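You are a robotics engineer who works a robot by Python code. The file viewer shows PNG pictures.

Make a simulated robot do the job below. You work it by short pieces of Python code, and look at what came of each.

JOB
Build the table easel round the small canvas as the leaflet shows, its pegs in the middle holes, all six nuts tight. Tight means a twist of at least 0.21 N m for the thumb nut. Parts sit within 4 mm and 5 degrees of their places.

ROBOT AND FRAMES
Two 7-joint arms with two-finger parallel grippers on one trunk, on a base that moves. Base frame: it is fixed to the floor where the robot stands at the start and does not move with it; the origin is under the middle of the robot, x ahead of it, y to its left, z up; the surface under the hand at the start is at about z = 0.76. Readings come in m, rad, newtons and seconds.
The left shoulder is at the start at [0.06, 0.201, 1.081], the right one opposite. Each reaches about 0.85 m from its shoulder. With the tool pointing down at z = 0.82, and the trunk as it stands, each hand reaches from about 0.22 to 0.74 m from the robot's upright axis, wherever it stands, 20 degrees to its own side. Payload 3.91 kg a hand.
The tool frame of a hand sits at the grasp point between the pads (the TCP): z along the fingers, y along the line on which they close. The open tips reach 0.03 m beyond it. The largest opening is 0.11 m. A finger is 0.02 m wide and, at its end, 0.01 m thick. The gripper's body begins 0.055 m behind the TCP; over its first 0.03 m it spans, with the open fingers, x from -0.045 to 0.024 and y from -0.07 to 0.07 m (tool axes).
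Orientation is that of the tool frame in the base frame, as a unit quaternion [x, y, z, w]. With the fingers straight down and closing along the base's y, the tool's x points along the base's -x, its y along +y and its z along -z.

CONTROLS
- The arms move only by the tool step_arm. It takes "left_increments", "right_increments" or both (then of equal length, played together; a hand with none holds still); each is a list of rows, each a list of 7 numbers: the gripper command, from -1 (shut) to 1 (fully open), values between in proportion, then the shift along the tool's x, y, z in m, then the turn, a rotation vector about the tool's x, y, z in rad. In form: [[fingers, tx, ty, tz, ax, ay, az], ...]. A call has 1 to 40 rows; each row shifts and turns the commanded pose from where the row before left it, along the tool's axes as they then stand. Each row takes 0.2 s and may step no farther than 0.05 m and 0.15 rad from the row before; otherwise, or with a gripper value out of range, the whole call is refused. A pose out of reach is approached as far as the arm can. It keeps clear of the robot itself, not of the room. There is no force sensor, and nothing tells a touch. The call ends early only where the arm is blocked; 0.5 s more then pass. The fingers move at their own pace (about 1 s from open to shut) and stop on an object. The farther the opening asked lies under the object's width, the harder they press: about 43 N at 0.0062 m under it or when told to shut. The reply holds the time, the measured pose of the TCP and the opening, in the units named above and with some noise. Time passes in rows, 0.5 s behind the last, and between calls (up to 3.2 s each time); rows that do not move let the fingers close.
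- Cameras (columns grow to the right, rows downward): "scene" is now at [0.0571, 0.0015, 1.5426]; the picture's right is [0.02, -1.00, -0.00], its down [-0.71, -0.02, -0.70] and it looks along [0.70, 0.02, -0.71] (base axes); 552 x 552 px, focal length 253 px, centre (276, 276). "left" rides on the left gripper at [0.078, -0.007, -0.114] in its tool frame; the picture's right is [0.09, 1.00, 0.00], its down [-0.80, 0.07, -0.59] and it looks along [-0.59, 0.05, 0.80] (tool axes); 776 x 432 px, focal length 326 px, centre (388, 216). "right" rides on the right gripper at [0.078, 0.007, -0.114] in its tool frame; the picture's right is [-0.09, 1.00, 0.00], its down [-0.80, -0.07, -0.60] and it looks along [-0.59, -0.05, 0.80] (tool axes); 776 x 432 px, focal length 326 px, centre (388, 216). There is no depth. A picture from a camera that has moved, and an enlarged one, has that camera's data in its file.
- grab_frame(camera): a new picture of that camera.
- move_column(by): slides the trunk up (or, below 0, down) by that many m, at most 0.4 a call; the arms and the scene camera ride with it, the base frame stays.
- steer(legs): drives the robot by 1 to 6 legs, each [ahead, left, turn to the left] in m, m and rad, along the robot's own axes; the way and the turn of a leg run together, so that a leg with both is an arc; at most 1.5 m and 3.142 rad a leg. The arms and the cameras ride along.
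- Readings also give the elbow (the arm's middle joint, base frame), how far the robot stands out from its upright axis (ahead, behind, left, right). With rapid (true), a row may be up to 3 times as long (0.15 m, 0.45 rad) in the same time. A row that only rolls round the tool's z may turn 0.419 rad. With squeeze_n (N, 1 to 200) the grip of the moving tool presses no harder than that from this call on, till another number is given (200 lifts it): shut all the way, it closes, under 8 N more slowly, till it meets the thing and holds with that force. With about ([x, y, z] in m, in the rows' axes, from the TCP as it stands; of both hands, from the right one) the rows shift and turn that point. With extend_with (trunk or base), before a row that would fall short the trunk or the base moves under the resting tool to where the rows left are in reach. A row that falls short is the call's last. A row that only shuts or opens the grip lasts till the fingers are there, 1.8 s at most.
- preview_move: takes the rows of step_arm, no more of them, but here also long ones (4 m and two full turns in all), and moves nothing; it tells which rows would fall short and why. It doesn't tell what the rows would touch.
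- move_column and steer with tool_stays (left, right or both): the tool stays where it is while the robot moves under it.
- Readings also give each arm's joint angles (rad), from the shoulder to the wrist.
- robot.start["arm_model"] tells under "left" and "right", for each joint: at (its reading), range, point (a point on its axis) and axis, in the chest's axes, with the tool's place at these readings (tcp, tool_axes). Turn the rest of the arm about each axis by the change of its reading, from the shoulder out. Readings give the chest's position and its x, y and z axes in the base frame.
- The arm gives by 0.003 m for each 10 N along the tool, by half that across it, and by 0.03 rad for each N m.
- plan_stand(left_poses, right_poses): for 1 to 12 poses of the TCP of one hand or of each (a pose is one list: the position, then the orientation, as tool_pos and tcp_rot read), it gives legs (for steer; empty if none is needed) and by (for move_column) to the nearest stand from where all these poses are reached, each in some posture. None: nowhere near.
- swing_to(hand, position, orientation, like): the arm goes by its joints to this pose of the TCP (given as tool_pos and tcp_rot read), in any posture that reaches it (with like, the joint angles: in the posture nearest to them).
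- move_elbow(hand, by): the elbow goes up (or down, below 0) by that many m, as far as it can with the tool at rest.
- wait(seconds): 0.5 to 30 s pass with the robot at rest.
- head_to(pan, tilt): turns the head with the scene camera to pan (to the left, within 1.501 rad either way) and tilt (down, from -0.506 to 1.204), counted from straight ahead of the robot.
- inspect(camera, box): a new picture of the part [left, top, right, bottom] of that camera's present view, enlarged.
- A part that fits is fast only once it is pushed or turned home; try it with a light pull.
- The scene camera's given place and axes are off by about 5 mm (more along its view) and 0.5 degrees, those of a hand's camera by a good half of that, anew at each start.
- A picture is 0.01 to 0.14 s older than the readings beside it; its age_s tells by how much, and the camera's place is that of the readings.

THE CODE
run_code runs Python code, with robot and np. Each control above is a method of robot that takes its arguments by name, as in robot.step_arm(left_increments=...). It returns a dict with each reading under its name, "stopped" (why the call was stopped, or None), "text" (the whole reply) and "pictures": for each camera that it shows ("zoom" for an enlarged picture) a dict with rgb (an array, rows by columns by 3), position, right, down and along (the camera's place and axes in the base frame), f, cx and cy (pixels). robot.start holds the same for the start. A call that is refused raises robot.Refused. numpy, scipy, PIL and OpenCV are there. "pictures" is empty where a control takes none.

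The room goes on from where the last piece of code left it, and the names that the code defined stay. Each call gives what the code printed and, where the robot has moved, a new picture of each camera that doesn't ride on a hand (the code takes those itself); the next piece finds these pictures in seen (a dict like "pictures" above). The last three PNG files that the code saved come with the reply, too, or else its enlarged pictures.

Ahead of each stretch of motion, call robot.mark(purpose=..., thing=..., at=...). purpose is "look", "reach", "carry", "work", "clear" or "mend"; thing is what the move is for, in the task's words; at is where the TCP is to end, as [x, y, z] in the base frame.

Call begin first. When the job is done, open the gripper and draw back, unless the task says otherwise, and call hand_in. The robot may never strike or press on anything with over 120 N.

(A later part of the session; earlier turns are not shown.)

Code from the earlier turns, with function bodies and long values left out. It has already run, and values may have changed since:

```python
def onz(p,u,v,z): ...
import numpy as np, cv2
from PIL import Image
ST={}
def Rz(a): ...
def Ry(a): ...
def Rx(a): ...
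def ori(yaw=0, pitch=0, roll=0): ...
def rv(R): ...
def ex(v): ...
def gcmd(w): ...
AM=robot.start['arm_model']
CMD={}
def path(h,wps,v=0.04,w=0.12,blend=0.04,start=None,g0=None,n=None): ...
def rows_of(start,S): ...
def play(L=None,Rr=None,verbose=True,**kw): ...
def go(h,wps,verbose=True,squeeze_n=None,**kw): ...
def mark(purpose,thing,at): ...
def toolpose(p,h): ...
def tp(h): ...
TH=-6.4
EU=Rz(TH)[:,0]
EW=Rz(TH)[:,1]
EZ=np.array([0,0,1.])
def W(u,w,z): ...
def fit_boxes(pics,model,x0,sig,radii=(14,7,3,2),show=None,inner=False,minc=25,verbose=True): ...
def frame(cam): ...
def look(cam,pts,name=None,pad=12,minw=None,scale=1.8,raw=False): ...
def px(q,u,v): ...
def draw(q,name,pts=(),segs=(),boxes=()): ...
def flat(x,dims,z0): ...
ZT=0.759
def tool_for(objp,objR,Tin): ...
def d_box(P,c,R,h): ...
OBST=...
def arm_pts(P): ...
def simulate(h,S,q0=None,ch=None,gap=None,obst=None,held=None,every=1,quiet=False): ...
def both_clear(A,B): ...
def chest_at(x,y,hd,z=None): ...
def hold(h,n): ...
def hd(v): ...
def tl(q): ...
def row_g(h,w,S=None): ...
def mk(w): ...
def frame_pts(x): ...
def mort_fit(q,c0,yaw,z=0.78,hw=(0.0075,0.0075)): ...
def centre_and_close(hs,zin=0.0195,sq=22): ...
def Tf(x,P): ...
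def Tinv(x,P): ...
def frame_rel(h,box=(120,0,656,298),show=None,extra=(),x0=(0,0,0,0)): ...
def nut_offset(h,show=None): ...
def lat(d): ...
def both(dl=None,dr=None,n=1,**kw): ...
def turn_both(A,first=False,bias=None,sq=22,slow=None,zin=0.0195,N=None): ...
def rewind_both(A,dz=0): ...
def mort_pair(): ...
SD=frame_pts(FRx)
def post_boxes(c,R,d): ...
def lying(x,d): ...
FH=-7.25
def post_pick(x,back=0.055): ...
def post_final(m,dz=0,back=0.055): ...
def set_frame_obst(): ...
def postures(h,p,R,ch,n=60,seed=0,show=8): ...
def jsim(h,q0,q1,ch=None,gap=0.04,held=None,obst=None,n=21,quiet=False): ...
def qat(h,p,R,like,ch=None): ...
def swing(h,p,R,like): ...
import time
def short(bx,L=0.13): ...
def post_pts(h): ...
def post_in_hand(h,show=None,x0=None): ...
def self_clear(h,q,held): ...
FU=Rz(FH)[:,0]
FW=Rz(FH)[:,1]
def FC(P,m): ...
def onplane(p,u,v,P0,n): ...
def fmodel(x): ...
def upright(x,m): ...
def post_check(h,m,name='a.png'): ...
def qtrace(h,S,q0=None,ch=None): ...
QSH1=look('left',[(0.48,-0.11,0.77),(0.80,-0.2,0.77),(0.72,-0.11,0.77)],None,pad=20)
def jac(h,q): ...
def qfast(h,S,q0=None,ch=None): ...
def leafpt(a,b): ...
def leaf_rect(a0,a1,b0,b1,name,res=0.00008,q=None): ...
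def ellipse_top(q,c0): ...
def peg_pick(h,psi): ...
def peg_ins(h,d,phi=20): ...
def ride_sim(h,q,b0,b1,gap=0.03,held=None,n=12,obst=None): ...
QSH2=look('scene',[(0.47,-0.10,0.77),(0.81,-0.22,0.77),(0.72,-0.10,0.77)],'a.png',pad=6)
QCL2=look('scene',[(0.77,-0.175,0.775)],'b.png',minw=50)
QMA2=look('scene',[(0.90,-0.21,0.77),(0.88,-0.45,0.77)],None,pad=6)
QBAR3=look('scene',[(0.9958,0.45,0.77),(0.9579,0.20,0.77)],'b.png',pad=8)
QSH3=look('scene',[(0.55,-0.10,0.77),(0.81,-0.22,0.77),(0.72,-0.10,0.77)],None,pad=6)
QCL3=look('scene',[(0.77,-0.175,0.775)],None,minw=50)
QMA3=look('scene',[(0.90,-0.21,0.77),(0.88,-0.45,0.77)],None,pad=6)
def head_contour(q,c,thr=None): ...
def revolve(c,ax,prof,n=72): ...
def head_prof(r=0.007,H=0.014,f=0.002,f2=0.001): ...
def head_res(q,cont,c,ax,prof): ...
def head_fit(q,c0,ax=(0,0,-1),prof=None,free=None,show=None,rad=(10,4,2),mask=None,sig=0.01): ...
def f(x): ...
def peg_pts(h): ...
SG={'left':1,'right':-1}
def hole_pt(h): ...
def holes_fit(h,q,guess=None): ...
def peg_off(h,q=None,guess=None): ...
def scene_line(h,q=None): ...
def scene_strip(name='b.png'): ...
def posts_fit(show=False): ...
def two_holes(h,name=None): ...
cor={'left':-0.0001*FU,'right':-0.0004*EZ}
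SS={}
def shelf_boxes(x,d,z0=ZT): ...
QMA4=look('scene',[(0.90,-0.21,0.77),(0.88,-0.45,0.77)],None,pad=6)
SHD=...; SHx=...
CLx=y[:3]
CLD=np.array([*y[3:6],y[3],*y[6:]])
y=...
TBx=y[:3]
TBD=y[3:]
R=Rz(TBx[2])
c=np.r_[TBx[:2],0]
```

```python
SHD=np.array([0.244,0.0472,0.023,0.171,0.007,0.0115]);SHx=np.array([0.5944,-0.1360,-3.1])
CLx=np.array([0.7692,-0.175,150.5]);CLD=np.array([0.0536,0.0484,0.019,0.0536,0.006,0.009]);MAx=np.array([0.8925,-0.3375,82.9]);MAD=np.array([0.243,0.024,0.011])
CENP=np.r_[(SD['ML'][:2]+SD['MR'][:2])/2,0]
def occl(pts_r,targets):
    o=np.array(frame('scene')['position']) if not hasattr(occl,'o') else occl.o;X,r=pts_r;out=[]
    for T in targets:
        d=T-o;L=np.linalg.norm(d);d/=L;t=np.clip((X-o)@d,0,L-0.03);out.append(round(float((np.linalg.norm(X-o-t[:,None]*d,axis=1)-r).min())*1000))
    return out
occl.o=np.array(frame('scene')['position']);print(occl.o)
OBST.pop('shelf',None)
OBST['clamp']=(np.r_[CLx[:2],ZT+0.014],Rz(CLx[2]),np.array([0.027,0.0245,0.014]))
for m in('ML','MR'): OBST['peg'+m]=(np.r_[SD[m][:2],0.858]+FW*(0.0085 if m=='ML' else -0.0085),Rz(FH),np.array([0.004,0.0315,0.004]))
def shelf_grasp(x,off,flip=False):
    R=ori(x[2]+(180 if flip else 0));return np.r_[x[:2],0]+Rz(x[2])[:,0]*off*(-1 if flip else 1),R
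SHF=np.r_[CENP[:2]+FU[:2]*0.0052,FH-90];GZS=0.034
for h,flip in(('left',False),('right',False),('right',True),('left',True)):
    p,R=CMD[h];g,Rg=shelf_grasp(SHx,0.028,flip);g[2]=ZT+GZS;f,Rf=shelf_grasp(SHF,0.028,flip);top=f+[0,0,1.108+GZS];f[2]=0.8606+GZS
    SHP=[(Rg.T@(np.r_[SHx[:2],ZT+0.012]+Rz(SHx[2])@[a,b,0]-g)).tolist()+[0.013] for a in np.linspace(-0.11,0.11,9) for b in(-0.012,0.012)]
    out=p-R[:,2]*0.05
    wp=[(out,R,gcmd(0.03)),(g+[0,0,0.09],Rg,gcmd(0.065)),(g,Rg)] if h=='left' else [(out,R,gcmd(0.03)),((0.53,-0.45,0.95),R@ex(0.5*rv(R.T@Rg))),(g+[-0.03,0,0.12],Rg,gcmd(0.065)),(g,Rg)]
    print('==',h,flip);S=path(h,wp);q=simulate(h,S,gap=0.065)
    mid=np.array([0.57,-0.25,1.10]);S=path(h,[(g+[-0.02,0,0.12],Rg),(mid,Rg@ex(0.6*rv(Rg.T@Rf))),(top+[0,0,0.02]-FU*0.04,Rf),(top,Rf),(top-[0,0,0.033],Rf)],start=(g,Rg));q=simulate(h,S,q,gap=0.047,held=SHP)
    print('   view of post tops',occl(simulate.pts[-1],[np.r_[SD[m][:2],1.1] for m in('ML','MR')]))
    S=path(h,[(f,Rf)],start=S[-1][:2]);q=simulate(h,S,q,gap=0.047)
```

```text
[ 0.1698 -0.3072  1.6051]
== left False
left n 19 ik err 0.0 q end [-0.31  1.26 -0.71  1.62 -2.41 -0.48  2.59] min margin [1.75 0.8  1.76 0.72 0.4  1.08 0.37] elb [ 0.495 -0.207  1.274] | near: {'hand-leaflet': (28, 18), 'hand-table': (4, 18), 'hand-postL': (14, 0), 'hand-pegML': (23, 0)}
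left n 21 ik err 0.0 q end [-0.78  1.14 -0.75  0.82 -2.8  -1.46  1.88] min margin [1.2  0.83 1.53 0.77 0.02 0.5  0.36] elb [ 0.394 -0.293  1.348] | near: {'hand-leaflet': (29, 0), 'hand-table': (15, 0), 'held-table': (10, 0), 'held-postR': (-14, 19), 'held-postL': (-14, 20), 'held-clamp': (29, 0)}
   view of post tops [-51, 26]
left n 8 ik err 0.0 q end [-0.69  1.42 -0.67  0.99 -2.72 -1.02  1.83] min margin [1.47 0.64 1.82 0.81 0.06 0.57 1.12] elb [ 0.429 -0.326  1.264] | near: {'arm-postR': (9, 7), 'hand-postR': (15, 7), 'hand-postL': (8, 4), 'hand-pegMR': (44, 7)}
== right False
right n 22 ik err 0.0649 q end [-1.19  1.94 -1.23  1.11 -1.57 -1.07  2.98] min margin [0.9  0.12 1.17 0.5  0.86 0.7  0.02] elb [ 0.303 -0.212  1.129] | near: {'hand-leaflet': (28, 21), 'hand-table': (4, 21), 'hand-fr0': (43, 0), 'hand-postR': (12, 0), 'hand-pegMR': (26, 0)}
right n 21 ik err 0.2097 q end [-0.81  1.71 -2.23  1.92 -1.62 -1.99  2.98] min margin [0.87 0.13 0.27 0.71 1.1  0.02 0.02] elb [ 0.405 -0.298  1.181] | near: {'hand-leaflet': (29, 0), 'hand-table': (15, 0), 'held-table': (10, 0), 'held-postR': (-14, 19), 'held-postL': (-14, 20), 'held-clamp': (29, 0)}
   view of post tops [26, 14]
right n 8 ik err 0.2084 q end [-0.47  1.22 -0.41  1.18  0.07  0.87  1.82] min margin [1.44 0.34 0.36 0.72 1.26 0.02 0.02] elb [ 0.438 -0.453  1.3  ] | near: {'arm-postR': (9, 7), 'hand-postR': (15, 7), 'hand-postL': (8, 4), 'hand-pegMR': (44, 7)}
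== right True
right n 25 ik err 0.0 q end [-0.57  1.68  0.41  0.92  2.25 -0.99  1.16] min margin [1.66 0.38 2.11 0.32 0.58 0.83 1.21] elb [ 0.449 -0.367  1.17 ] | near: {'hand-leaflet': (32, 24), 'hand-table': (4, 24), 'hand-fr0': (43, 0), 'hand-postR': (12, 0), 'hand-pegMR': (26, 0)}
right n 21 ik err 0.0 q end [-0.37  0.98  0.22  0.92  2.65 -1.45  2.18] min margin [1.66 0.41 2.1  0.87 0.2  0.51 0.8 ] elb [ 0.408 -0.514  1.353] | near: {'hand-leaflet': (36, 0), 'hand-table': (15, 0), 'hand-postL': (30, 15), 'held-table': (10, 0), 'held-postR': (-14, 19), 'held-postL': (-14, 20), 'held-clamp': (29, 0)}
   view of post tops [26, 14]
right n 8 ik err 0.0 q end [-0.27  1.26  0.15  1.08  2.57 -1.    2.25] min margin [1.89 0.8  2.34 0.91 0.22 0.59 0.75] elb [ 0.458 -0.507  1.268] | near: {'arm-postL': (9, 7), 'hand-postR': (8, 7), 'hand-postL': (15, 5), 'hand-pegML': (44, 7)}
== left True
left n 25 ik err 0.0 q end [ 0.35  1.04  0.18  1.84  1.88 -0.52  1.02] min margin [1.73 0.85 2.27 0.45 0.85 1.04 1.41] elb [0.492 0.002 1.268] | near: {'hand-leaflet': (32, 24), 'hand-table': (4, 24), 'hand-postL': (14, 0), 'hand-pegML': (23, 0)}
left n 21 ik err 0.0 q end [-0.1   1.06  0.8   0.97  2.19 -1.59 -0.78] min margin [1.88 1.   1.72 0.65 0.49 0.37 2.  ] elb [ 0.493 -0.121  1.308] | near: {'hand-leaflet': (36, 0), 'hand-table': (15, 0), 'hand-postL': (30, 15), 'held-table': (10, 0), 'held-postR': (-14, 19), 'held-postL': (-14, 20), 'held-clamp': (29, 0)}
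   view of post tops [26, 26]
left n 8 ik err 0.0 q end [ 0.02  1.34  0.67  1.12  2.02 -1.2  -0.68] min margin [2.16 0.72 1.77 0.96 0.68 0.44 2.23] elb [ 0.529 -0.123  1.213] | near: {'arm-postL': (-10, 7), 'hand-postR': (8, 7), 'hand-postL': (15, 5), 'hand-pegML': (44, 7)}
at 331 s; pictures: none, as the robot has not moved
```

```python
def best_post(h,p,R,ch,n=14,seed=0,obst=None,skip=()):
    rg=np.array(AM[h]['range']);rs=np.random.RandomState(seed);out=[];ob={k:v for k,v in dict(OBST,**(obst or {})).items() if k not in skip};c,Cm=ch
    ob['chest']=(c+Cm@[0,0,-0.15],Cm,np.array([0.18,0.13,0.13]));ob['head']=(c+Cm@[-0.05,0,0.25],Cm,np.array([0.13,0.09,0.32]))
    for i in range(n):
        q=np.array([rs.uniform(-1,1),1.2,rs.uniform(-1,1),1.5,rs.uniform(-2.5,2.5),rs.uniform(-1.3,1.3),rs.uniform(-2.5,2.5)]);pl=Cm.T@(p-c);Rl=Cm.T@R
        for it in range(25):
            x,Rr,J,P=jac(h,q);e=np.r_[pl-x,0.3*rv(Rl@Rr.T)];Jw=J*np.array([1,1,1,.3,.3,.3])[:,None]
            if np.linalg.norm(e)<2e-4: break
            dq=Jw.T@np.linalg.solve(Jw@Jw.T+1e-3*np.eye(6),e);q=np.clip(q+dq*min(1,0.6/np.abs(dq).max()),rg[:,0],rg[:,1])
        else: continue
        P=P@Cm.T+c;X,r=arm_pts(P);X,r=X[3:],r[3:];ds={k:float((d_box(X,*b)-r).min()) for k,b in ob.items()};k=min(ds,key=ds.get);mg=np.minimum(q-rg[:,0],rg[:,1]-q).min()
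        out.append((min(ds[k]/0.05,mg/0.4,1.2),q,P[3],ds[k],k,mg))
    out.sort(key=lambda o:-o[0]);return out
def showp(nm,o,k=1):
    for x in o[:k]: print('  ',nm,round(x[0],2),x[1].round(2),'elb',x[2].round(2),x[4],round(x[3]*1000),'mg',round(x[5],2))
    if not o: print('  ',nm,'none')
UWALL=1.001
def cv_axes(th): t=np.radians(th);return -np.cos(t)*EU+np.sin(t)*EZ,np.sin(t)*EU+np.cos(t)*EZ
def cv_pt(th,s,w,n):
    e,nn=cv_axes(th);return W(UWALL-0.016*np.sin(np.radians(th)),w,ZT)+s*e+n*nn
def cv_grasp(th,lam=10,w0=0.05,wsky=-0.0215,over=0.018):
    e,nn=cv_axes(th);l=np.radians(lam);z=np.cos(l)*EW-np.sin(l)*e;x=np.cos(l)*e+np.sin(l)*EW;R=np.array([x,np.cross(z,x),z]).T
    return cv_pt(th,0.084+w0,wsky,0.008)-z*(0.03-over),R
def cv_push(th,w=0.05,lean=None):
    lean=10-25*th/55 if lean is None else lean;R=Rz(TH)@Ry(lean)@ori(-90);P=cv_pt(th,0.168,w,0.007);return P-R[:,2]*0.027-EU*0.010,R
MG=np.r_[MAx[:2],0];MT=Rz(MAx[2])[:,0];MORT=CENP+FU*0.0165
def mast_pick(s,gam): R=ori(MAx[2],-gam);return MG+MT*s+[0,0,ZT+0.0075]-R[:,2]*0.03,R
def mast_final(s,gam,dz=0): R=ori(FH,90-gam);return MORT-FU*0.002+[0,0,0.87+0.1215+s+dz]-R[:,2]*0.03,R
EAS={'mast':(MORT+[0,0,0.99],Rz(FH),np.array([0.006,0.012,0.123])),'shelf2':(CENP+[0,0,0.877],Rz(FH),np.array([0.028,0.122,0.017]))}
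t0=time.time()
for st in((0.34,0.0,-15),(0.37,0.05,-5),(0.36,-0.05,0),(0.38,0.08,-20)):
    ch=chest_at(*st);print('stand',st)
    for h in('left','right'):
        s,gam=(0.08,45) if h=='left' else (0.02,40)
        showp(h+' mast pick',best_post(h,*mast_pick(s,gam),ch));showp(h+' mast final',best_post(h,*mast_final(s,gam),ch))
    showp('L push0',best_post('left',cv_push(0)[0]-EU*0.035,cv_push(0)[1],ch));showp('L push55',best_post('left',*cv_push(55),ch))
    showp('R grasp55',best_post('right',*cv_grasp(55),ch,obst=EAS,n=24))
print(time.time()-t0)
```

```text
stand (0.34, 0.0, -15)
   left mast pick 0.0 [ 0.15  1.66  0.59  0.89  2.86 -0.58 -1.42] elb [0.78 0.13 1.1 ] chest 17 mg 0.0
   left mast final 0.02 [-0.81  1.42  0.89  1.    1.36 -1.62 -1.36] elb [ 0.62 -0.08  1.27] chest 1 mg 0.39
   right mast pick -0.52 [-0.29  1.64 -0.23  0.76 -0.88  1.17 -0.9 ] elb [ 0.68 -0.2   1.15] chest -26 mg 0.42
   right mast final 0.62 [-0.62  0.59 -1.31  2.4   2.11  0.85 -2.55] elb [ 0.49 -0.24  1.44] head 46 mg 0.25
   L push0 0.82 [ 0.1   1.27  0.32  1.55  2.21 -0.81  2.6 ] elb [0.77 0.16 1.23] chest 41 mg 0.4
   L push55 1.2 [-0.13  0.92  0.16  1.66 -1.04  0.65 -0.38] elb [0.72 0.15 1.35] chest 61 mg 1.0
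   R grasp55 -0.49 [0.19 1.55 0.13 0.9  0.98 1.25 0.15] elb [ 0.65 -0.35  1.13] mast -25 mg 0.51
stand (0.37, 0.05, -5)
   left mast pick -0.61 [-0.2   1.85  0.64  0.59  2.86 -0.69 -1.38] elb [0.76 0.13 1.08] chest -31 mg 0.0
   left mast final -0.84 [-1.18  1.66  1.02  0.43  1.26 -1.57 -1.64] elb [ 0.55 -0.07  1.22] head -42 mg 0.39
   right mast pick 0.26 [-0.09  1.4  -0.29  1.18 -1.01  0.95 -0.73] elb [ 0.74 -0.18  1.21] chest 13 mg 0.66
   right mast final 0.68 [ 0.15  0.15 -0.92  2.38  1.79  0.69 -2.69] elb [ 0.45 -0.28  1.45] head 89 mg 0.27
   L push0 0.28 [ 0.1   1.63  0.84  1.38 -1.41  1.24 -0.34] elb [0.78 0.24 1.11] chest 14 mg 0.43
   L push55 0.71 [-0.42  1.09  0.16  1.49 -0.93  0.72 -0.39] elb [0.71 0.16 1.33] chest 35 mg 0.97
   R grasp55 0.16 [ 0.17  1.41 -0.48  1.17  1.48  1.6  -0.13] elb [ 0.73 -0.25  1.18] postL 8 mg 0.4
stand (0.36, -0.05, 0)
   left mast pick -0.22 [-0.06  1.76  0.61  0.8   2.86 -0.69 -1.48] elb [0.75 0.11 1.09] chest -11 mg 0.0
   left mast final -0.16 [-0.91  1.46  1.03  1.14  1.28 -1.64 -1.35] elb [ 0.62 -0.08  1.27] head -8 mg 0.36
   right mast pick 0.12 [-0.16  1.43 -0.23  1.19 -0.95  1.06 -0.62] elb [ 0.75 -0.22  1.21] chest 6 mg 0.63
   right mast final none
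   L push0 0.56 [ 0.24  1.54  0.8   1.49 -1.42  1.22 -0.47] elb [0.75 0.23 1.12] leaflet 28 mg 0.52
   L push55 0.95 [ 0.19  1.28  0.94  1.6  -1.62  1.19 -0.34] elb [0.74 0.24 1.21] chest 48 mg 0.78
   R grasp55 0.22 [ 0.22  1.34 -0.19  1.33  1.41  1.32 -0.21] elb [ 0.74 -0.34  1.19] postL 11 mg 0.69
stand (0.38, 0.08, -20)
   left mast pick 0.0 [ 0.07  1.66  0.56  0.93  2.86 -0.44 -1.29] elb [0.82 0.15 1.11] chest 9 mg 0.0
   left mast final -0.47 [-1.03  1.61  0.88  0.44  1.34 -1.62 -1.57] elb [ 0.57 -0.07  1.23] head -23 mg 0.39
   right mast pick -0.26 [ 0.01  1.57  0.32  0.92  1.58 -1.31  2.33] elb [ 0.68 -0.25  1.14] postL -13 mg 0.49
   right mast final 1.05 [-0.4   0.62 -1.3   2.23  1.86  0.99 -2.46] elb [ 0.53 -0.21  1.43] head 60 mg 0.42
   L push0 0.72 [ 0.34  1.53  0.84  1.56 -1.46  1.19 -0.14] elb [0.84 0.24 1.12] leaflet 36 mg 0.53
   L push55 1.15 [ 0.29  1.27  0.98  1.67 -1.67  1.29 -0.01] elb [0.84 0.26 1.21] chest 57 mg 0.71
   R grasp55 -0.36 [ 0.63  1.89  1.36  0.87 -0.54  1.28  0.74] elb [ 0.56 -0.35  0.98] postL -18 mg 0.17
1.9529457092285156
at 331 s; pictures: none, as the robot has not moved
```

```python
def best_post(h,p,R,ch,n=14,seed=0,obst=None,skip=()):
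    rg=np.array(AM[h]['range']);rs=np.random.RandomState(seed);out=[];ob={k:v for k,v in dict(OBST,**(obst or {})).items() if k not in skip};c,Cm=ch
    body={'chest':(c+Cm@[0,0,-0.15],Cm,np.array([0.18,0.13,0.13])),'head':(c+Cm@[-0.05,0,0.25],Cm,np.array([0.13,0.09,0.32]))}
    for i in range(n):
        q=np.array([rs.uniform(-1,1),1.2,rs.uniform(-1.2,1.2),1.5,rs.uniform(-2.5,2.5),rs.uniform(-1.3,1.3),rs.uniform(-2.5,2.5)]);pl=Cm.T@(p-c);Rl=Cm.T@R
        for it in range(25):
            x,Rr,J,P=jac(h,q);e=np.r_[pl-x,0.3*rv(Rl@Rr.T)];Jw=J*np.array([1,1,1,.3,.3,.3])[:,None]
            if np.linalg.norm(e)<2e-4: break
            dq=Jw.T@np.linalg.solve(Jw@Jw.T+1e-3*np.eye(6),e);q=np.clip(q+dq*min(1,0.6/np.abs(dq).max()),rg[:,0],rg[:,1])
        else: continue
        P=P@Cm.T+c;X,r=arm_pts(P);ds={k:float((d_box(X,*b)-r).min()) for k,b in ob.items()};ds.update({k:float((d_box(X[7:],*b)-r[7:]).min()) for k,b in body.items()})
        k=min(ds,key=ds.get);mg=np.minimum(q-rg[:,0],rg[:,1]-q).min()
        out.append((min(ds[k]/0.05,mg/0.4,1.2),q,P[3],ds[k],k,mg))
    out.sort(key=lambda o:-o[0]);return out
for st in((0.37,0.05,-5),(0.36,-0.03,5),(0.37,0.05,10),(0.38,0.12,0)):
    ch=chest_at(*st);print('stand',st)
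    showp('R mast pick',best_post('right',*mast_pick(0.02,40),ch,n=20));showp('R mast final',best_post('right',*mast_final(0.02,40),ch))
    showp('L push0',best_post('left',cv_push(0)[0]-EU*0.035,cv_push(0)[1],ch))
    for th,lam,w0 in((55,10,0.05),(55,20,0.036),(68,20,0.036)): showp(f'R grasp {th} {lam}',best_post('right',*cv_grasp(th,lam,w0),ch,obst=EAS,n=30))
```

```text
stand (0.37, 0.05, -5)
   R mast pick 0.46 [-0.22  1.45 -0.52  1.18  2.42 -0.84  2.29] elb [ 0.74 -0.13  1.2 ] wallB 23 mg 0.44
   R mast final 0.68 [ 0.13  0.16 -0.95  2.38  1.79  0.69 -2.69] elb [ 0.45 -0.28  1.45] postL 136 mg 0.27
   L push0 1.2 [-0.23  1.41  0.3   1.38 -0.8   0.85 -0.56] elb [0.76 0.17 1.22] leaflet 61 mg 0.65
   R grasp 55 10 0.19 [ 0.16  1.41 -0.49  1.17  1.49  1.62 -0.13] elb [ 0.73 -0.25  1.17] postL 9 mg 0.39
   R grasp 55 20 0.48 [ 0.06  1.38 -0.6   1.28  1.61  1.5  -0.17] elb [ 0.74 -0.22  1.2 ] postL 24 mg 0.5
   R grasp 68 20 0.57 [-0.1   1.55 -0.99  1.14  1.89  1.74  0.22] elb [ 0.75 -0.16  1.16] wallB 28 mg 0.26
stand (0.36, -0.03, 5)
   R mast pick 0.46 [-0.23  1.43 -0.56  1.29  2.51 -0.84  2.38] elb [ 0.76 -0.14  1.21] wallB 23 mg 0.35
   R mast final 0.08 [-0.45  0.3  -1.75  2.62  1.92  0.94 -2.77] elb [ 0.53 -0.29  1.46] head 113 mg 0.03
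   L push0 1.03 [-0.4   1.39  0.05  1.37 -0.47  0.77 -0.92] elb [0.71 0.1  1.25] leaflet 51 mg 0.67
   R grasp 55 10 0.39 [ 0.1   1.39 -0.62  1.38  1.72  1.65 -0.25] elb [ 0.77 -0.25  1.19] postL 19 mg 0.36
   R grasp 55 20 0.77 [ 0.    1.37 -0.7   1.48  1.83  1.53 -0.27] elb [ 0.77 -0.22  1.2 ] postL 39 mg 0.47
   R grasp 68 20 0.57 [ 0.25  1.23 -0.28  1.35  1.39  1.22  0.08] elb [ 0.75 -0.31  1.22] wallB 29 mg 0.79
stand (0.37, 0.05, 10)
   R mast pick 0.45 [-0.31  1.72 -1.27  1.42  0.58  0.62 -1.65] elb [0.76 0.03 1.13] wallB 23 mg 0.34
   R mast final 0.69 [-0.27 -0.27 -1.69  2.38  1.46  0.52 -2.63] elb [ 0.4  -0.29  1.44] postL 137 mg 0.27
   L push0 0.84 [-0.61  1.55  0.1   1.12 -0.4   0.9  -0.87] elb [0.7  0.13 1.22] leaflet 42 mg 0.51
   R grasp 55 10 0.69 [ 0.37  1.31 -0.61  1.36  1.54  1.73 -0.29] elb [ 0.79 -0.22  1.19] postL 44 mg 0.28
   R grasp 55 20 0.97 [ 0.28  1.28 -0.7   1.46  1.65  1.62 -0.32] elb [ 0.79 -0.2   1.2 ] postL 66 mg 0.39
   R grasp 68 20 0.57 [ 0.42  1.18 -0.44  1.35  1.37  1.43  0.04] elb [ 0.77 -0.25  1.22] wallB 29 mg 0.58
stand (0.38, 0.12, 0)
   R mast pick 0.46 [-0.07  1.39 -0.66  1.28  2.45 -0.66  2.22] elb [ 0.77 -0.08  1.21] wallB 23 mg 0.41
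   R mast final 1.2 [ 0.45  0.26 -0.97  2.17  1.56  0.93 -2.51] elb [ 0.51 -0.23  1.44] postL 136 mg 0.48
   L push0 1.0 [-0.42  1.59  0.4   1.1   2.36 -1.    2.59] elb [0.75 0.19 1.18] leaflet 50 mg 0.42
   R grasp 55 10 0.44 [ 0.4   1.34 -0.46  1.13  1.35  1.69 -0.14] elb [ 0.74 -0.23  1.17] postL 22 mg 0.32
   R grasp 55 20 0.77 [ 0.31  1.31 -0.58  1.25  1.47  1.57 -0.19] elb [ 0.75 -0.2   1.19] postL 38 mg 0.43
   R grasp 68 20 0.57 [ 0.33  1.3  -0.52  1.11  1.35  1.55  0.16] elb [ 0.75 -0.21  1.19] wallB 28 mg 0.46
at 331 s; pictures: none, as the robot has not moved
```

```python
g,Rg=shelf_grasp(SHx,0.028,True);g[2]=ZT+GZS
pl,Rl=CMD['left'];pr,Rr_=CMD['right']
SL=path('left',[(pl-Rl[:,2]*0.04,Rl),((0.55,-0.12,0.97),Rl@ex(0.3*rv(Rl.T@ori(-80,15)))),((0.47,0.08,1.05),ori(-80,15))],g0=gcmd(0.03),v=0.045,w=0.13)
SR=path('right',[(pr-Rr_[:,2]*0.04,Rr_),((0.52,-0.46,0.95),Rr_@ex(0.5*rv(Rr_.T@Rg))),(g+[-0.01,-0.02,0.11],Rg,gcmd(0.07)),(g+[0,0,0.07],Rg)],g0=gcmd(0.03),v=0.045,w=0.135)
qL=simulate('left',SL);A=simulate.pts;qR=simulate('right',SR);print(both_clear(A,simulate.pts),len(SL),len(SR))
print(qfast('left',SL)[0][-1].round(2),qfast('right',SR)[0][-1].round(2))
print(robot.preview_move(left_increments=rows_of(CMD['left'],SL+[SL[-1]]*(len(SR)-len(SL))),right_increments=rows_of(CMD['right'],SR))['text'])
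```

```text
left n 22 ik err 0.0 q end [-0.26  0.27 -1.2   1.92 -2.84 -1.01  0.8 ] min margin [1.69 0.86 1.36 0.57 0.02 0.94 1.42] elb [ 0.297 -0.032  1.456] | near: {'hand-postL': (15, 0), 'hand-pegML': (6, 0)}
right n 20 ik err 0.0 q end [-0.58  1.53  0.45  1.01  2.28 -1.07  1.17] min margin [1.67 0.53 2.11 0.3  0.58 0.83 1.19] elb [ 0.447 -0.381  1.218] | near: {'hand-leaflet': (43, 19), 'hand-postR': (14, 0), 'hand-pegMR': (9, 0)}
(127, 17) 22 20
[ 0.46  0.12 -0.34  1.92 -3.11 -0.97  1.05] [-0.64  1.51  0.32  1.01  2.43 -1.02  1.11]
Traceback (most recent call last):
  File "code156", line 7, in <module>
    print(robot.preview_move(left_increments=rows_of(CMD['left'],SL+[SL[-1]]*(len(SR)-len(SL))),right_increments=rows_of(CMD['right'],SR))['text'])
          ~~~~~~~~~~~~~~~~~~^^^^^^^^^^^^^^^^^^^^^^^^^^^^^^^^^^^^^^^^^^^^^^^^^^^^^^^^^^^^^^^^^^^^^^^^^^^^^^^^^^^^^^^^^^^^^^^^^^^^^^^^^^^^^^
Refused: give rows for one hand, or as many for the one as for the other
at 331 s; pictures: none, as the robot has not moved
```

```python
SL=path('left',[(pl-Rl[:,2]*0.04,Rl),((0.56,-0.12,0.97),Rl),((0.52,0.07,1.07),Rl)],g0=gcmd(0.03),v=0.04,w=0.13)
qL=simulate('left',SL);A=simulate.pts;qR=simulate('right',SR);cl=both_clear(A,simulate.pts);print(cl);assert cl[0]>50
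mark('clear','pegs',SL[-1][0])
play(row_g('left',0.03),row_g('right',0.03),verbose=False);print(ST['left_finger_gap'],ST['right_finger_gap'])
mark('reach','shelf',g)
play(SL,SR)
q=look('scene',[hole_pt('left')+FW*0.05,hole_pt('right')-FW*0.05],'b.png',pad=4)
QR=look('right',[g],'r.png',minw=776);draw(QR,'r.png',boxes=shelf_boxes(SHx,SHD))
```

```text
left n 13 ik err 0.0 q end [ 0.98  0.38 -0.24  1.95 -1.95 -1.4   2.27] min margin [1.27 0.85 2.33 0.41 0.91 0.6  0.73] elb [0.296 0.083 1.402] | near: {'hand-postL': (14, 0), 'hand-pegML': (5, 0)}
right n 20 ik err 0.0 q end [-0.58  1.53  0.45  1.01  2.28 -1.07  1.17] min margin [1.67 0.53 2.11 0.3  0.58 0.83 1.19] elb [ 0.447 -0.381  1.218] | near: {'hand-leaflet': (43, 19), 'hand-postR': (14, 0), 'hand-pegMR': (9, 0)}
(129, 19)
0.0296 0.0297
left pos [0.5187 0.07   1.068 ] err mm [-1.3  0.  -2. ] rot err deg [ 0.02 -0.1  -0.11] gap 0.0296 q [ 1.    0.37 -0.22  1.96 -1.96 -1.4   2.26] elb [0.29  0.085 1.403] t 336.4
right pos [ 0.566  -0.1359  0.8625] err mm [-0.441  -1.4142 -0.5   ] rot err deg [-0.   -0.11  0.01] gap 0.0699 q [-0.61  1.5   0.38  1.04  2.36 -1.02  1.15] elb [ 0.442 -0.376  1.231] t 336.4
at 336 s; pictures: scene, b.png, r.png
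```

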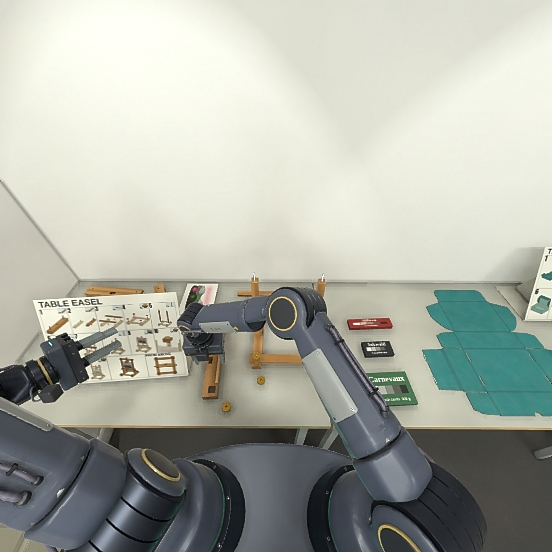

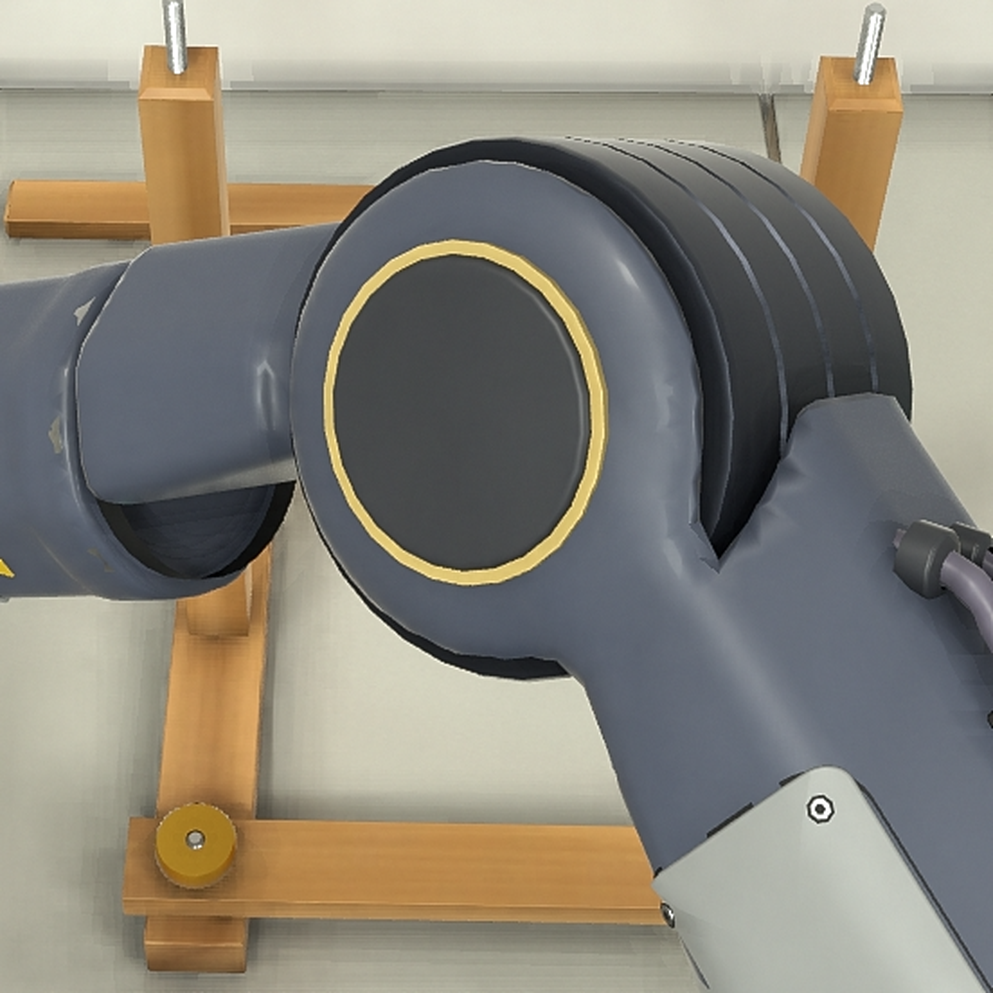

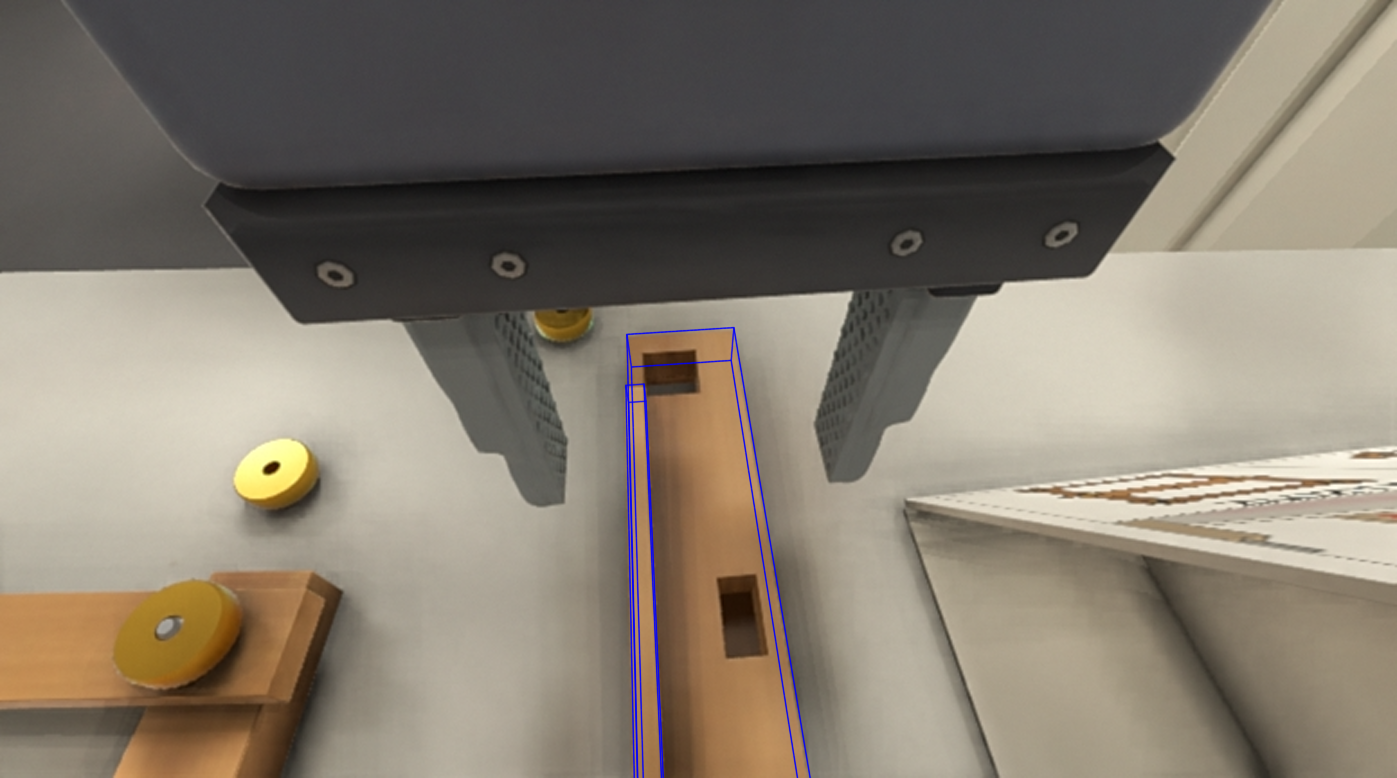

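```python
x=fit_boxes([QR],lambda x:shelf_boxes(x,SHD),SHx,[0.003,0.003,1],inner=True,radii=(7,4,3,2));print(x)
g,Rg=shelf_grasp(x,0.028,True);g[2]=ZT+GZS;a,A=toolpose(QR['raw'],'right');o=CMD['right'][0]-a;SH0=(np.r_[x[:2],ZT],Rz(x[2]))
S=path('right',[(g+o+[0,0,0.015],Rg,gcmd(0.062)),(g+o,Rg,None,0.015)],v=0.03,blend=0.015)
play(None,S+row_g('right',0,S),squeeze_n=43)
QR=look('right',[g],None,minw=600)
x=fit_boxes([QR],lambda x:shelf_boxes(x,SHD),x,[0.001,0.003,1],inner=True,radii=(7,4,3,2),show='r.png');a,A=toolpose(QR['raw'],'right')
mp=[np.r_[x[:2],ZT+0.023]+Rz(x[2])@[0.0,0.0113,0]];cm,sz=mort_fit(QR,mp[0],x[2],z=ZT+0.023,hw=(0.0123,0.0066));print('mortise local',Rz(x[2]).T@(cm-np.r_[x[:2],0]),sz)
SIN=(A.T@(np.r_[x[:2],ZT]+Rz(x[2])[:,0]*((cm-np.r_[x[:2],0])@Rz(x[2])[:,0])-a),A.T@Rz(x[2]));print(SIN[0],rv(SIN[1]@(Rg.T@Rz(x[2])).T)*57.3)
SREF=QR
```

```text
fit n [204] med px [0.44]
[ 0.5955 -0.1363 -2.991 ]
right pos [ 0.5668 -0.1341  0.7944] err mm [-1.4373 -1.1375  0.0452] rot err deg [ 0.12  0.11 -0.1 ] gap 0.0467 q [-0.59  1.66  0.36  0.93  2.32 -0.96  1.14] elb [ 0.444 -0.363  1.181] t 339.4
fit n [160] med px [0.26]
mortise local [-0.0006  0.0111  0.782 ] [0.0252 0.0132]
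[ 0.0258 -0.0001  0.0344] [-0.0599  0.2009 -0.1722]
at 339 s; pictures: scene, r.png
```

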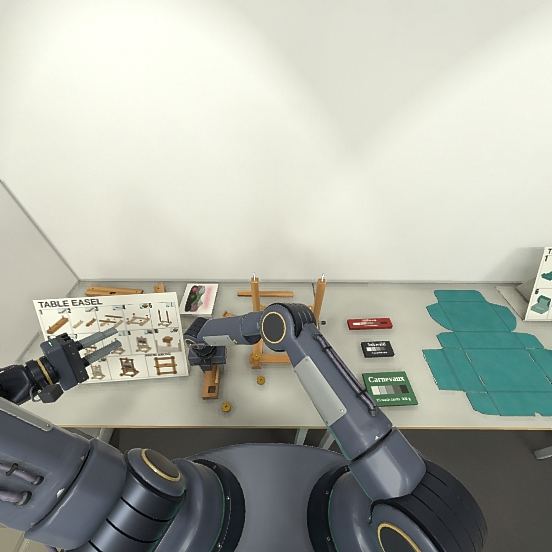

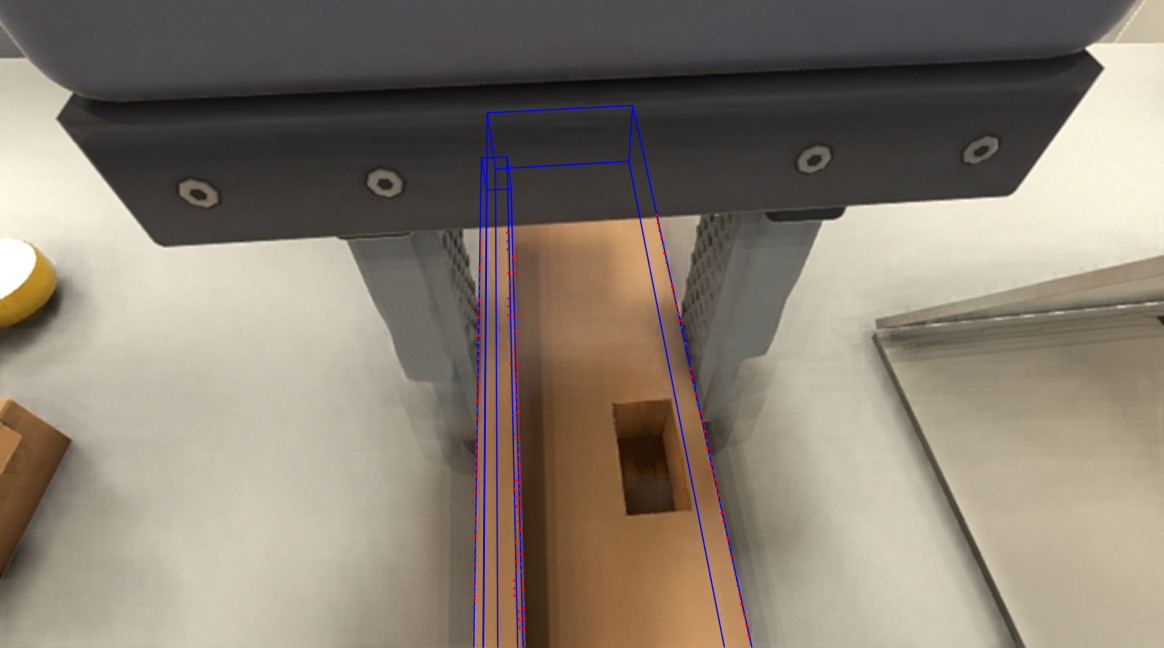

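```python
SIN=(SIN[0],Rg.T@Rz(SH0 and hd(SH0[1][:,0])))
def shelf_tool(zb,du=0,dw=0):
    return tool_for(CENP+FU*(0.0052+du)+FW*dw+[0,0,zb],Rz(FH-90),SIN)
print(SIN[1].round(3))
SHP=[(SIN[0]+SIN[1]@[a,b,0.012]).tolist()+[0.013] for a in np.linspace(-0.11,0.11,9) for b in(-0.012,0.012)]
mark('carry','shelf',shelf_tool(0.8606)[0])
go('right',[(CMD['right'][0]+[-0.005,0,0.05],)],v=0.02,blend=0.02)
def shelf_slip(show=None):
    q=look('right',[tp('right')[0]],None,minw=600);t=tl(q)
    def m(x):
        Q=ex(np.radians([x[3],x[4],x[5]]));G=np.array([0,0,0.02]);c=G+Q@(SIN[0]-G)+x[:3];R=Q@SIN[1]
        return [(c+R@b[0],R,b[2]) for b in shelf_boxes([0,0,0],SHD,0)]
    x=fit_boxes([t],m,np.zeros(6),[0.0001,0.0005,0.002,0.3,3,0.3],inner=True,radii=(7,4,3,2),show=show);print('slip',(x[:3]*1000).round(2),x[3:].round(2));return x
shelf_slip('r.png')
p0,R0=CMD['right'];top,Rf=shelf_tool(1.114,0.001)
S=path('right',[((0.545,-0.16,0.95),R0@ex(0.2*rv(R0.T@Rf))),((0.55,-0.27,1.12),R0@ex(0.75*rv(R0.T@Rf))),(top-FU*0.045+[0,0,0.012],Rf),(top,Rf,None,0.02)],v=0.035,w=0.11)
q=simulate('right',S,held=SHP,gap=0.047);simulate('left',hold('left',1),quiet=True);B=simulate.pts;simulate('right',S,held=SHP,gap=0.047,quiet=True);print(both_clear(simulate.pts,B),qfast('right',S)[0][-1].round(2))
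```

```text
[[ 1. -0.  0.]
 [-0. -1.  0.]
 [ 0.  0. -1.]]
right pos [ 0.5616 -0.1324  0.8465] err mm [-1.6373  0.5625  2.1452] rot err deg [-0.   -0.11 -0.1 ] gap 0.0467 q [-0.6   1.54  0.39  1.03  2.33 -1.01  1.17] elb [ 0.445 -0.371  1.216] t 340.9
fit n [233] med px [0.18]
slip [ 0.    1.78 -5.96] [-8.4   0.16 -0.12]
right n 20 ik err 0.0 q end [-0.41  0.95  0.15  0.84  2.72 -1.54  2.13] min margin [1.65 0.54 2.18 0.8  0.14 0.47 0.81] elb [ 0.399 -0.502  1.364] | near: {'hand-postL': (45, 14), 'held-postR': (11, 19), 'held-postL': (8, 6)}
(130, 0) [-0.41  0.96  0.15  0.84  2.71 -1.54  2.13]
at 341 s; pictures: scene, r.png
```

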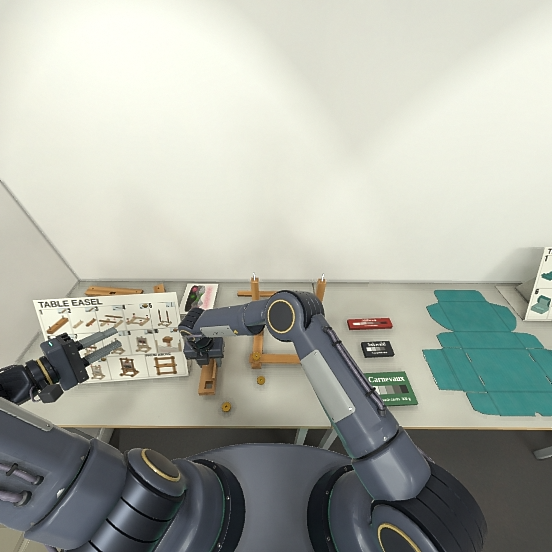

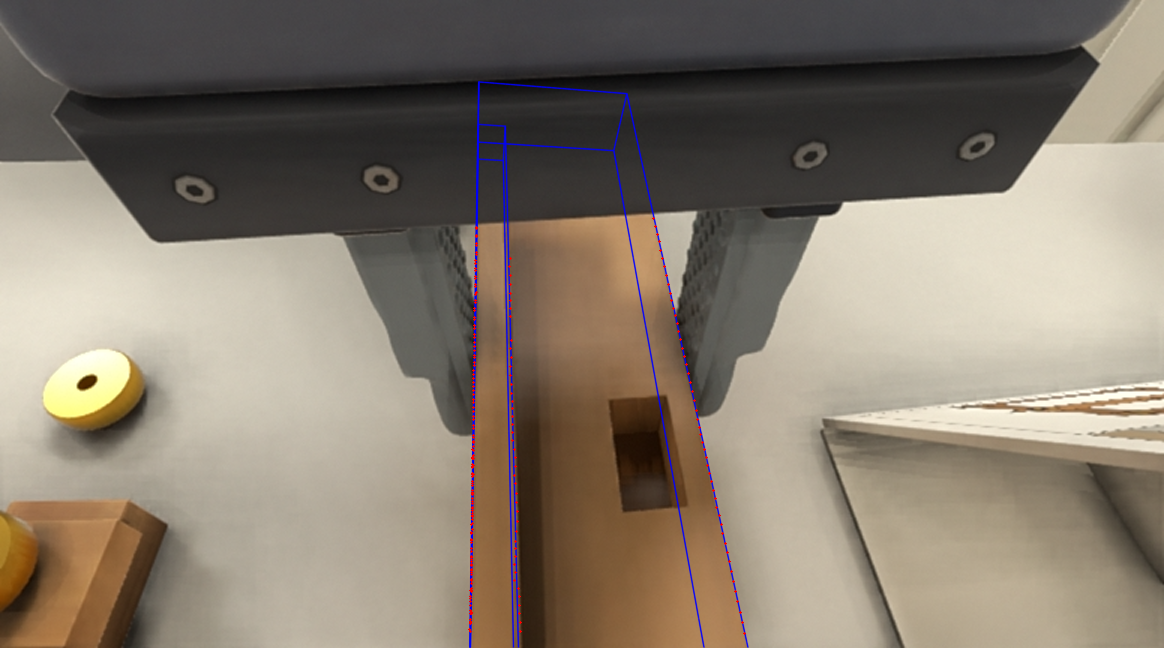

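```python
S=path('right',[((0.53,-0.15,1.0),R0@ex(0.17*rv(R0.T@Rf))),((0.53,-0.23,1.145),R0@ex(0.6*rv(R0.T@Rf))),(top-FU*0.04+[0,0,0.014],Rf),(top,Rf,None,0.02)],v=0.035,w=0.11)
q=simulate('right',S,held=SHP,gap=0.047);print(both_clear(simulate.pts,B))
simulate('right',S[:-4],held=SHP,gap=0.047);assert min(v[0] for v in simulate.best.values())>0.02
print(robot.preview_move(right_increments=rows_of(CMD['right'],S))['text'])
play(None,S)
q=look('scene',[hole_pt('left')+FW*0.05,hole_pt('right')-FW*0.05,CENP+[0,0,1.25]],'b.png',pad=4)
QT={m:look('scene',[SD[m]+[0,0,1.11]],None,minw=50) for m in('ML','MR')}
Image.fromarray(np.hstack([np.asarray(QT[m]['rgb']).astype(np.uint8) for m in QT])).resize((1656,828),Image.BICUBIC).save('a.png')
```

```text
right n 22 ik err 0.0 q end [-0.41  0.96  0.16  0.84  2.71 -1.54  2.13] min margin [1.62 0.54 2.15 0.8  0.15 0.47 0.82] elb [ 0.4   -0.503  1.364] | near: {'hand-postL': (44, 16), 'held-postR': (11, 21), 'held-postL': (11, 21)}
(128, 0)
right n 18 ik err 0.0 q end [-0.45  0.81  0.19  1.09  2.71 -1.47  2.17] min margin [1.62 0.54 2.15 1.   0.15 0.54 0.83] elb [ 0.366 -0.513  1.398] | near: {'hand-postL': (44, 16), 'held-postR': (26, 17), 'held-postL': (26, 8)}
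every row is in reach
right pos [ 0.6808 -0.3738  1.1502] err mm [-1.8714 -1.9687  1.8099] rot err deg [-0.01 -0.16  0.19] gap 0.0467 q [-0.31  0.97  0.42  0.86  2.51 -1.58  2.22] elb [ 0.406 -0.532  1.354] t 345.7
at 346 s; pictures: scene, b.png, a.png
```

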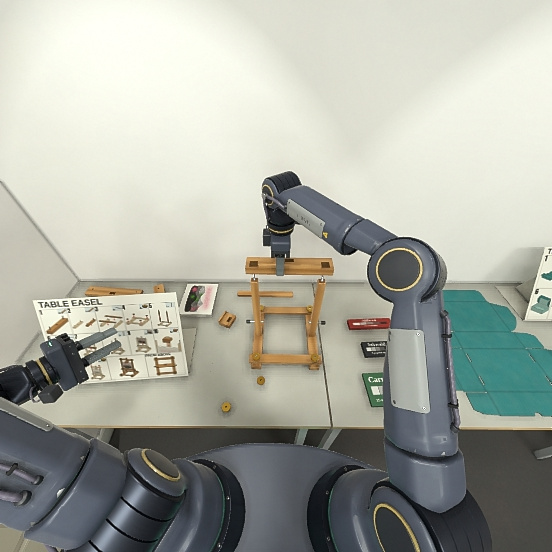

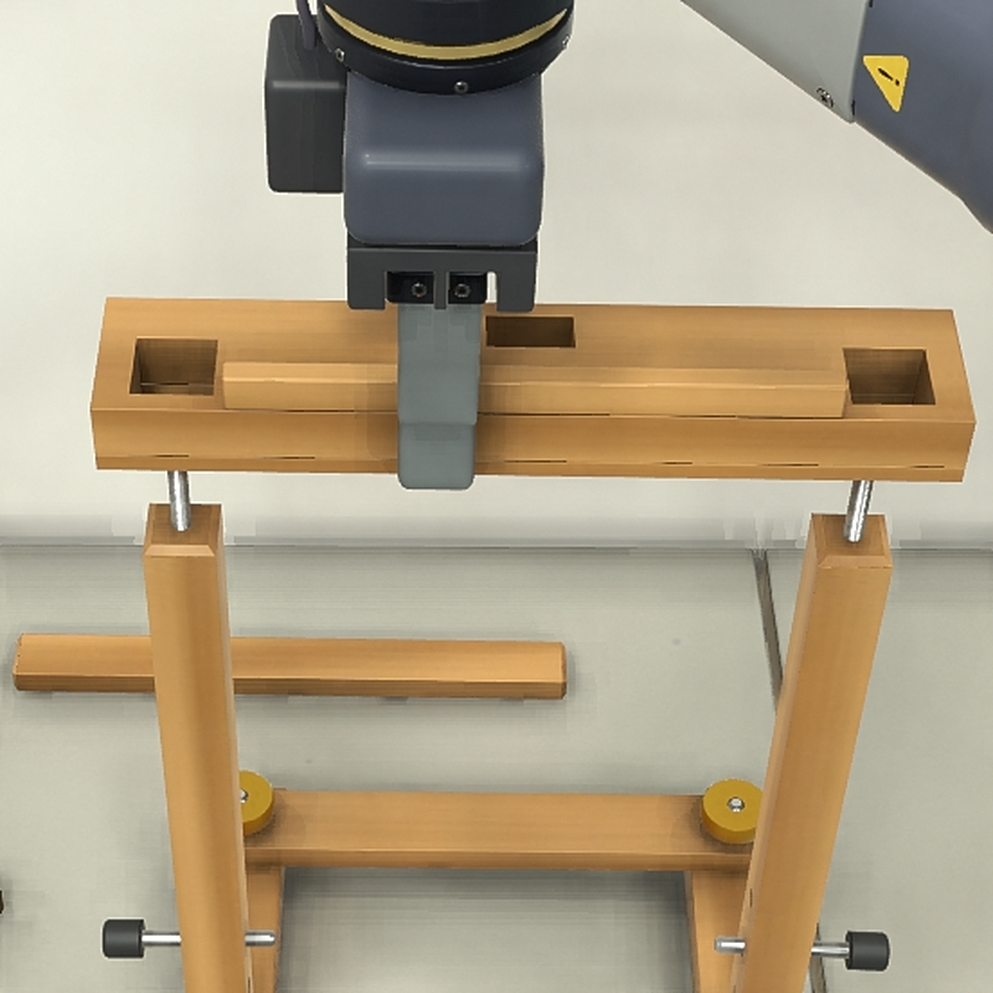

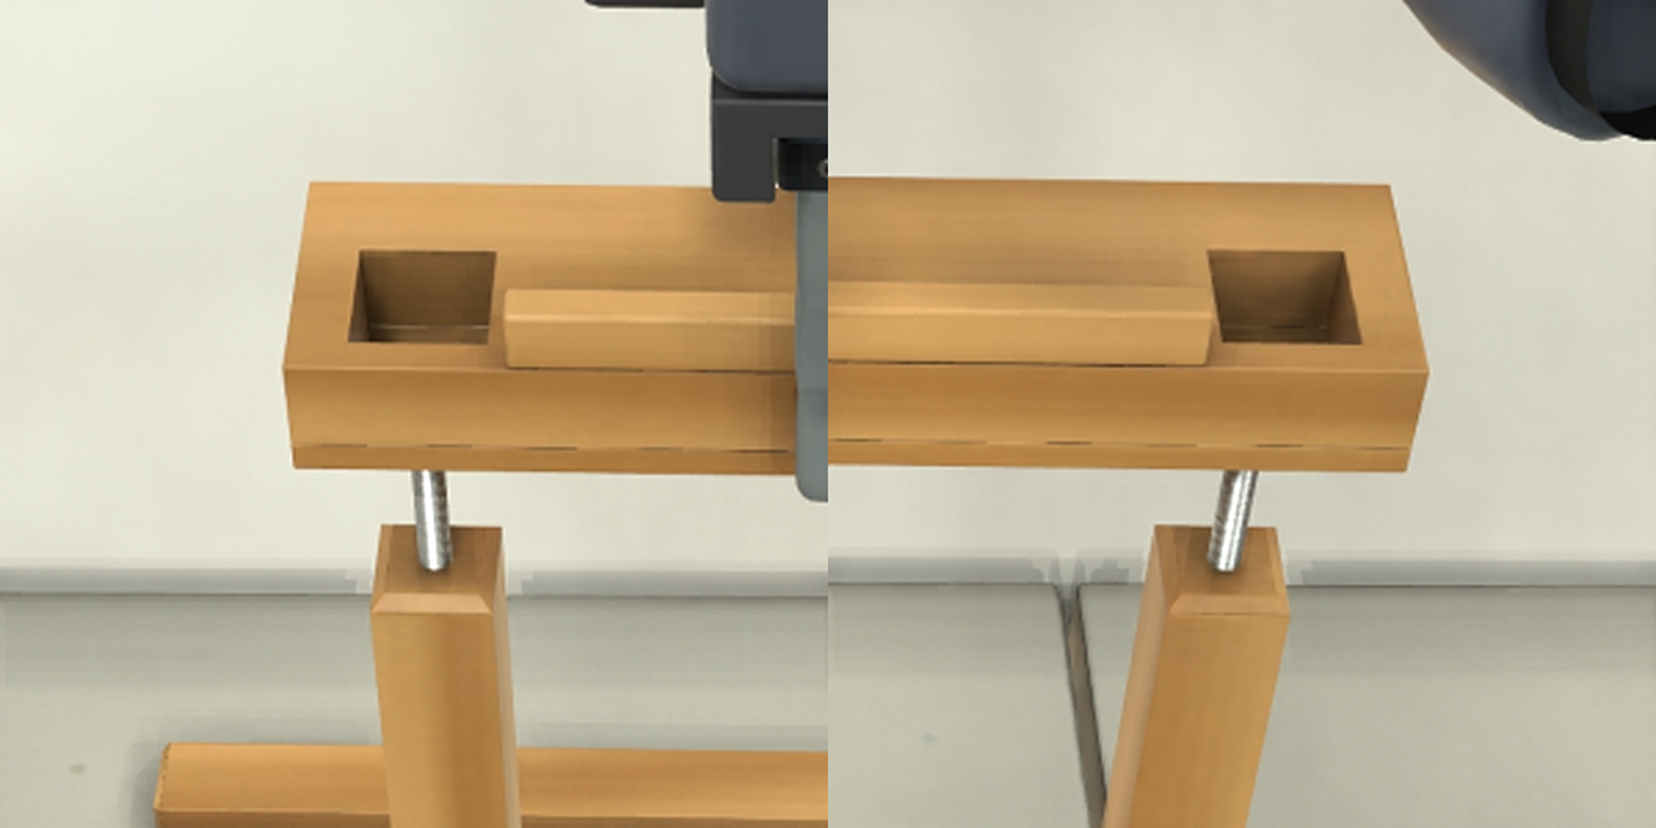

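```python
def shelf_at(x):
    """x: u,w offset of the holes' middle, z of the underside, yaw, roll about u (left end up), pitch"""
    R=Rz(FH+x[3])@Rx(x[4])@Ry(x[5])@Rz(-90);c=CENP+FU*x[0]+FW*x[1]+[0,0,x[2]]+R@[0,0.0052,0]
    return [(c+R@b[0],R,b[2]) for b in shelf_boxes([0,0,0],SHD,0)]
def shelf_fit(z0,show=None,sz=0.001):
    q=look('scene',[CENP+FW*0.125+[0,0,z0],CENP-FW*0.125+[0,0,z0+0.03]],None,pad=6)
    x=fit_boxes([q],shelf_at,[0,0,z0,0,0,0],[0.003,0.003,sz,1,1,0.3],inner=True,radii=(14,7,4,3,2),show=show);print('shelf u,w mm',(x[:2]*1000).round(2),'z',x[2].round(4),'yaw,roll,pitch',x[3:].round(2));return x,q
x,q=shelf_fit(1.114,'a.png',sz=0.003)
PX=posts_fit()
for m in PX: print(m,'top u,w',((PX[m][:2]+0.2925*np.radians(PX[m][3:5]))*1000).round(2))
for m,uv in(('ML',(435,567)),('MR',(1226-828,568))):
    print(m,'stud foot',FC(onz(QT[m],uv[0]/1.5,uv[1]/1.5,1.0725),m))
for m,uvs in(('ML',[(359,252),(497,253),(488,344),(348,342)]),('MR',[(1209-828,251),(1344-828,252),(1362-828,344),(1221-828,342)])):
    P=np.array([FC(onz(QT[m],u/1.5,v/1.5,x[2]+0.023),m) for u,v in uvs]);print(m,'hole',P.mean(0).round(2),P[:,:2].tolist())
pq=look('scene',[CMD['right'][0]+[0,0,0.14]-FW*0.05],'b.png',minw=110)
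a,A=tp('right');draw(pq,'b.png',pts=[a+A@[0.109,0.007,-0.126],a+A@[0.087,0.007,-0.126],a+A@[-0.052,0,-0.205],a+A@[-0.045,0,-0.08]])
```

```text
fit n [271] med px [0.22]
shelf u,w mm [ 1.66 -2.3 ] z 1.1141 yaw,roll,pitch [0.25 0.14 0.6 ]
ML u,w mm [ 0.05 -0.72] tilt u,w [ 0.14 -0.05]
MR u,w mm [ 0.02 -0.07] tilt u,w [ 0.14 -0.05]
ML top u,w [ 0.77 -1.  ]
MR top u,w [ 0.76 -0.35]
ML stud foot [  0.16  -0.82 292.5 ]
MR stud foot [  0.14  -0.88 292.5 ]
ML hole [  1.26  -2.46 357.14] [[12.36, 9.36], [12.64, -14.14], [-9.96, -14.2], [-10.0, 9.13]]
MR hole [  1.68  -2.17 357.14] [[12.84, 9.2], [13.1, -13.72], [-9.59, -13.77], [-9.63, 9.6]]
at 346 s; pictures: a.png, b.png
```

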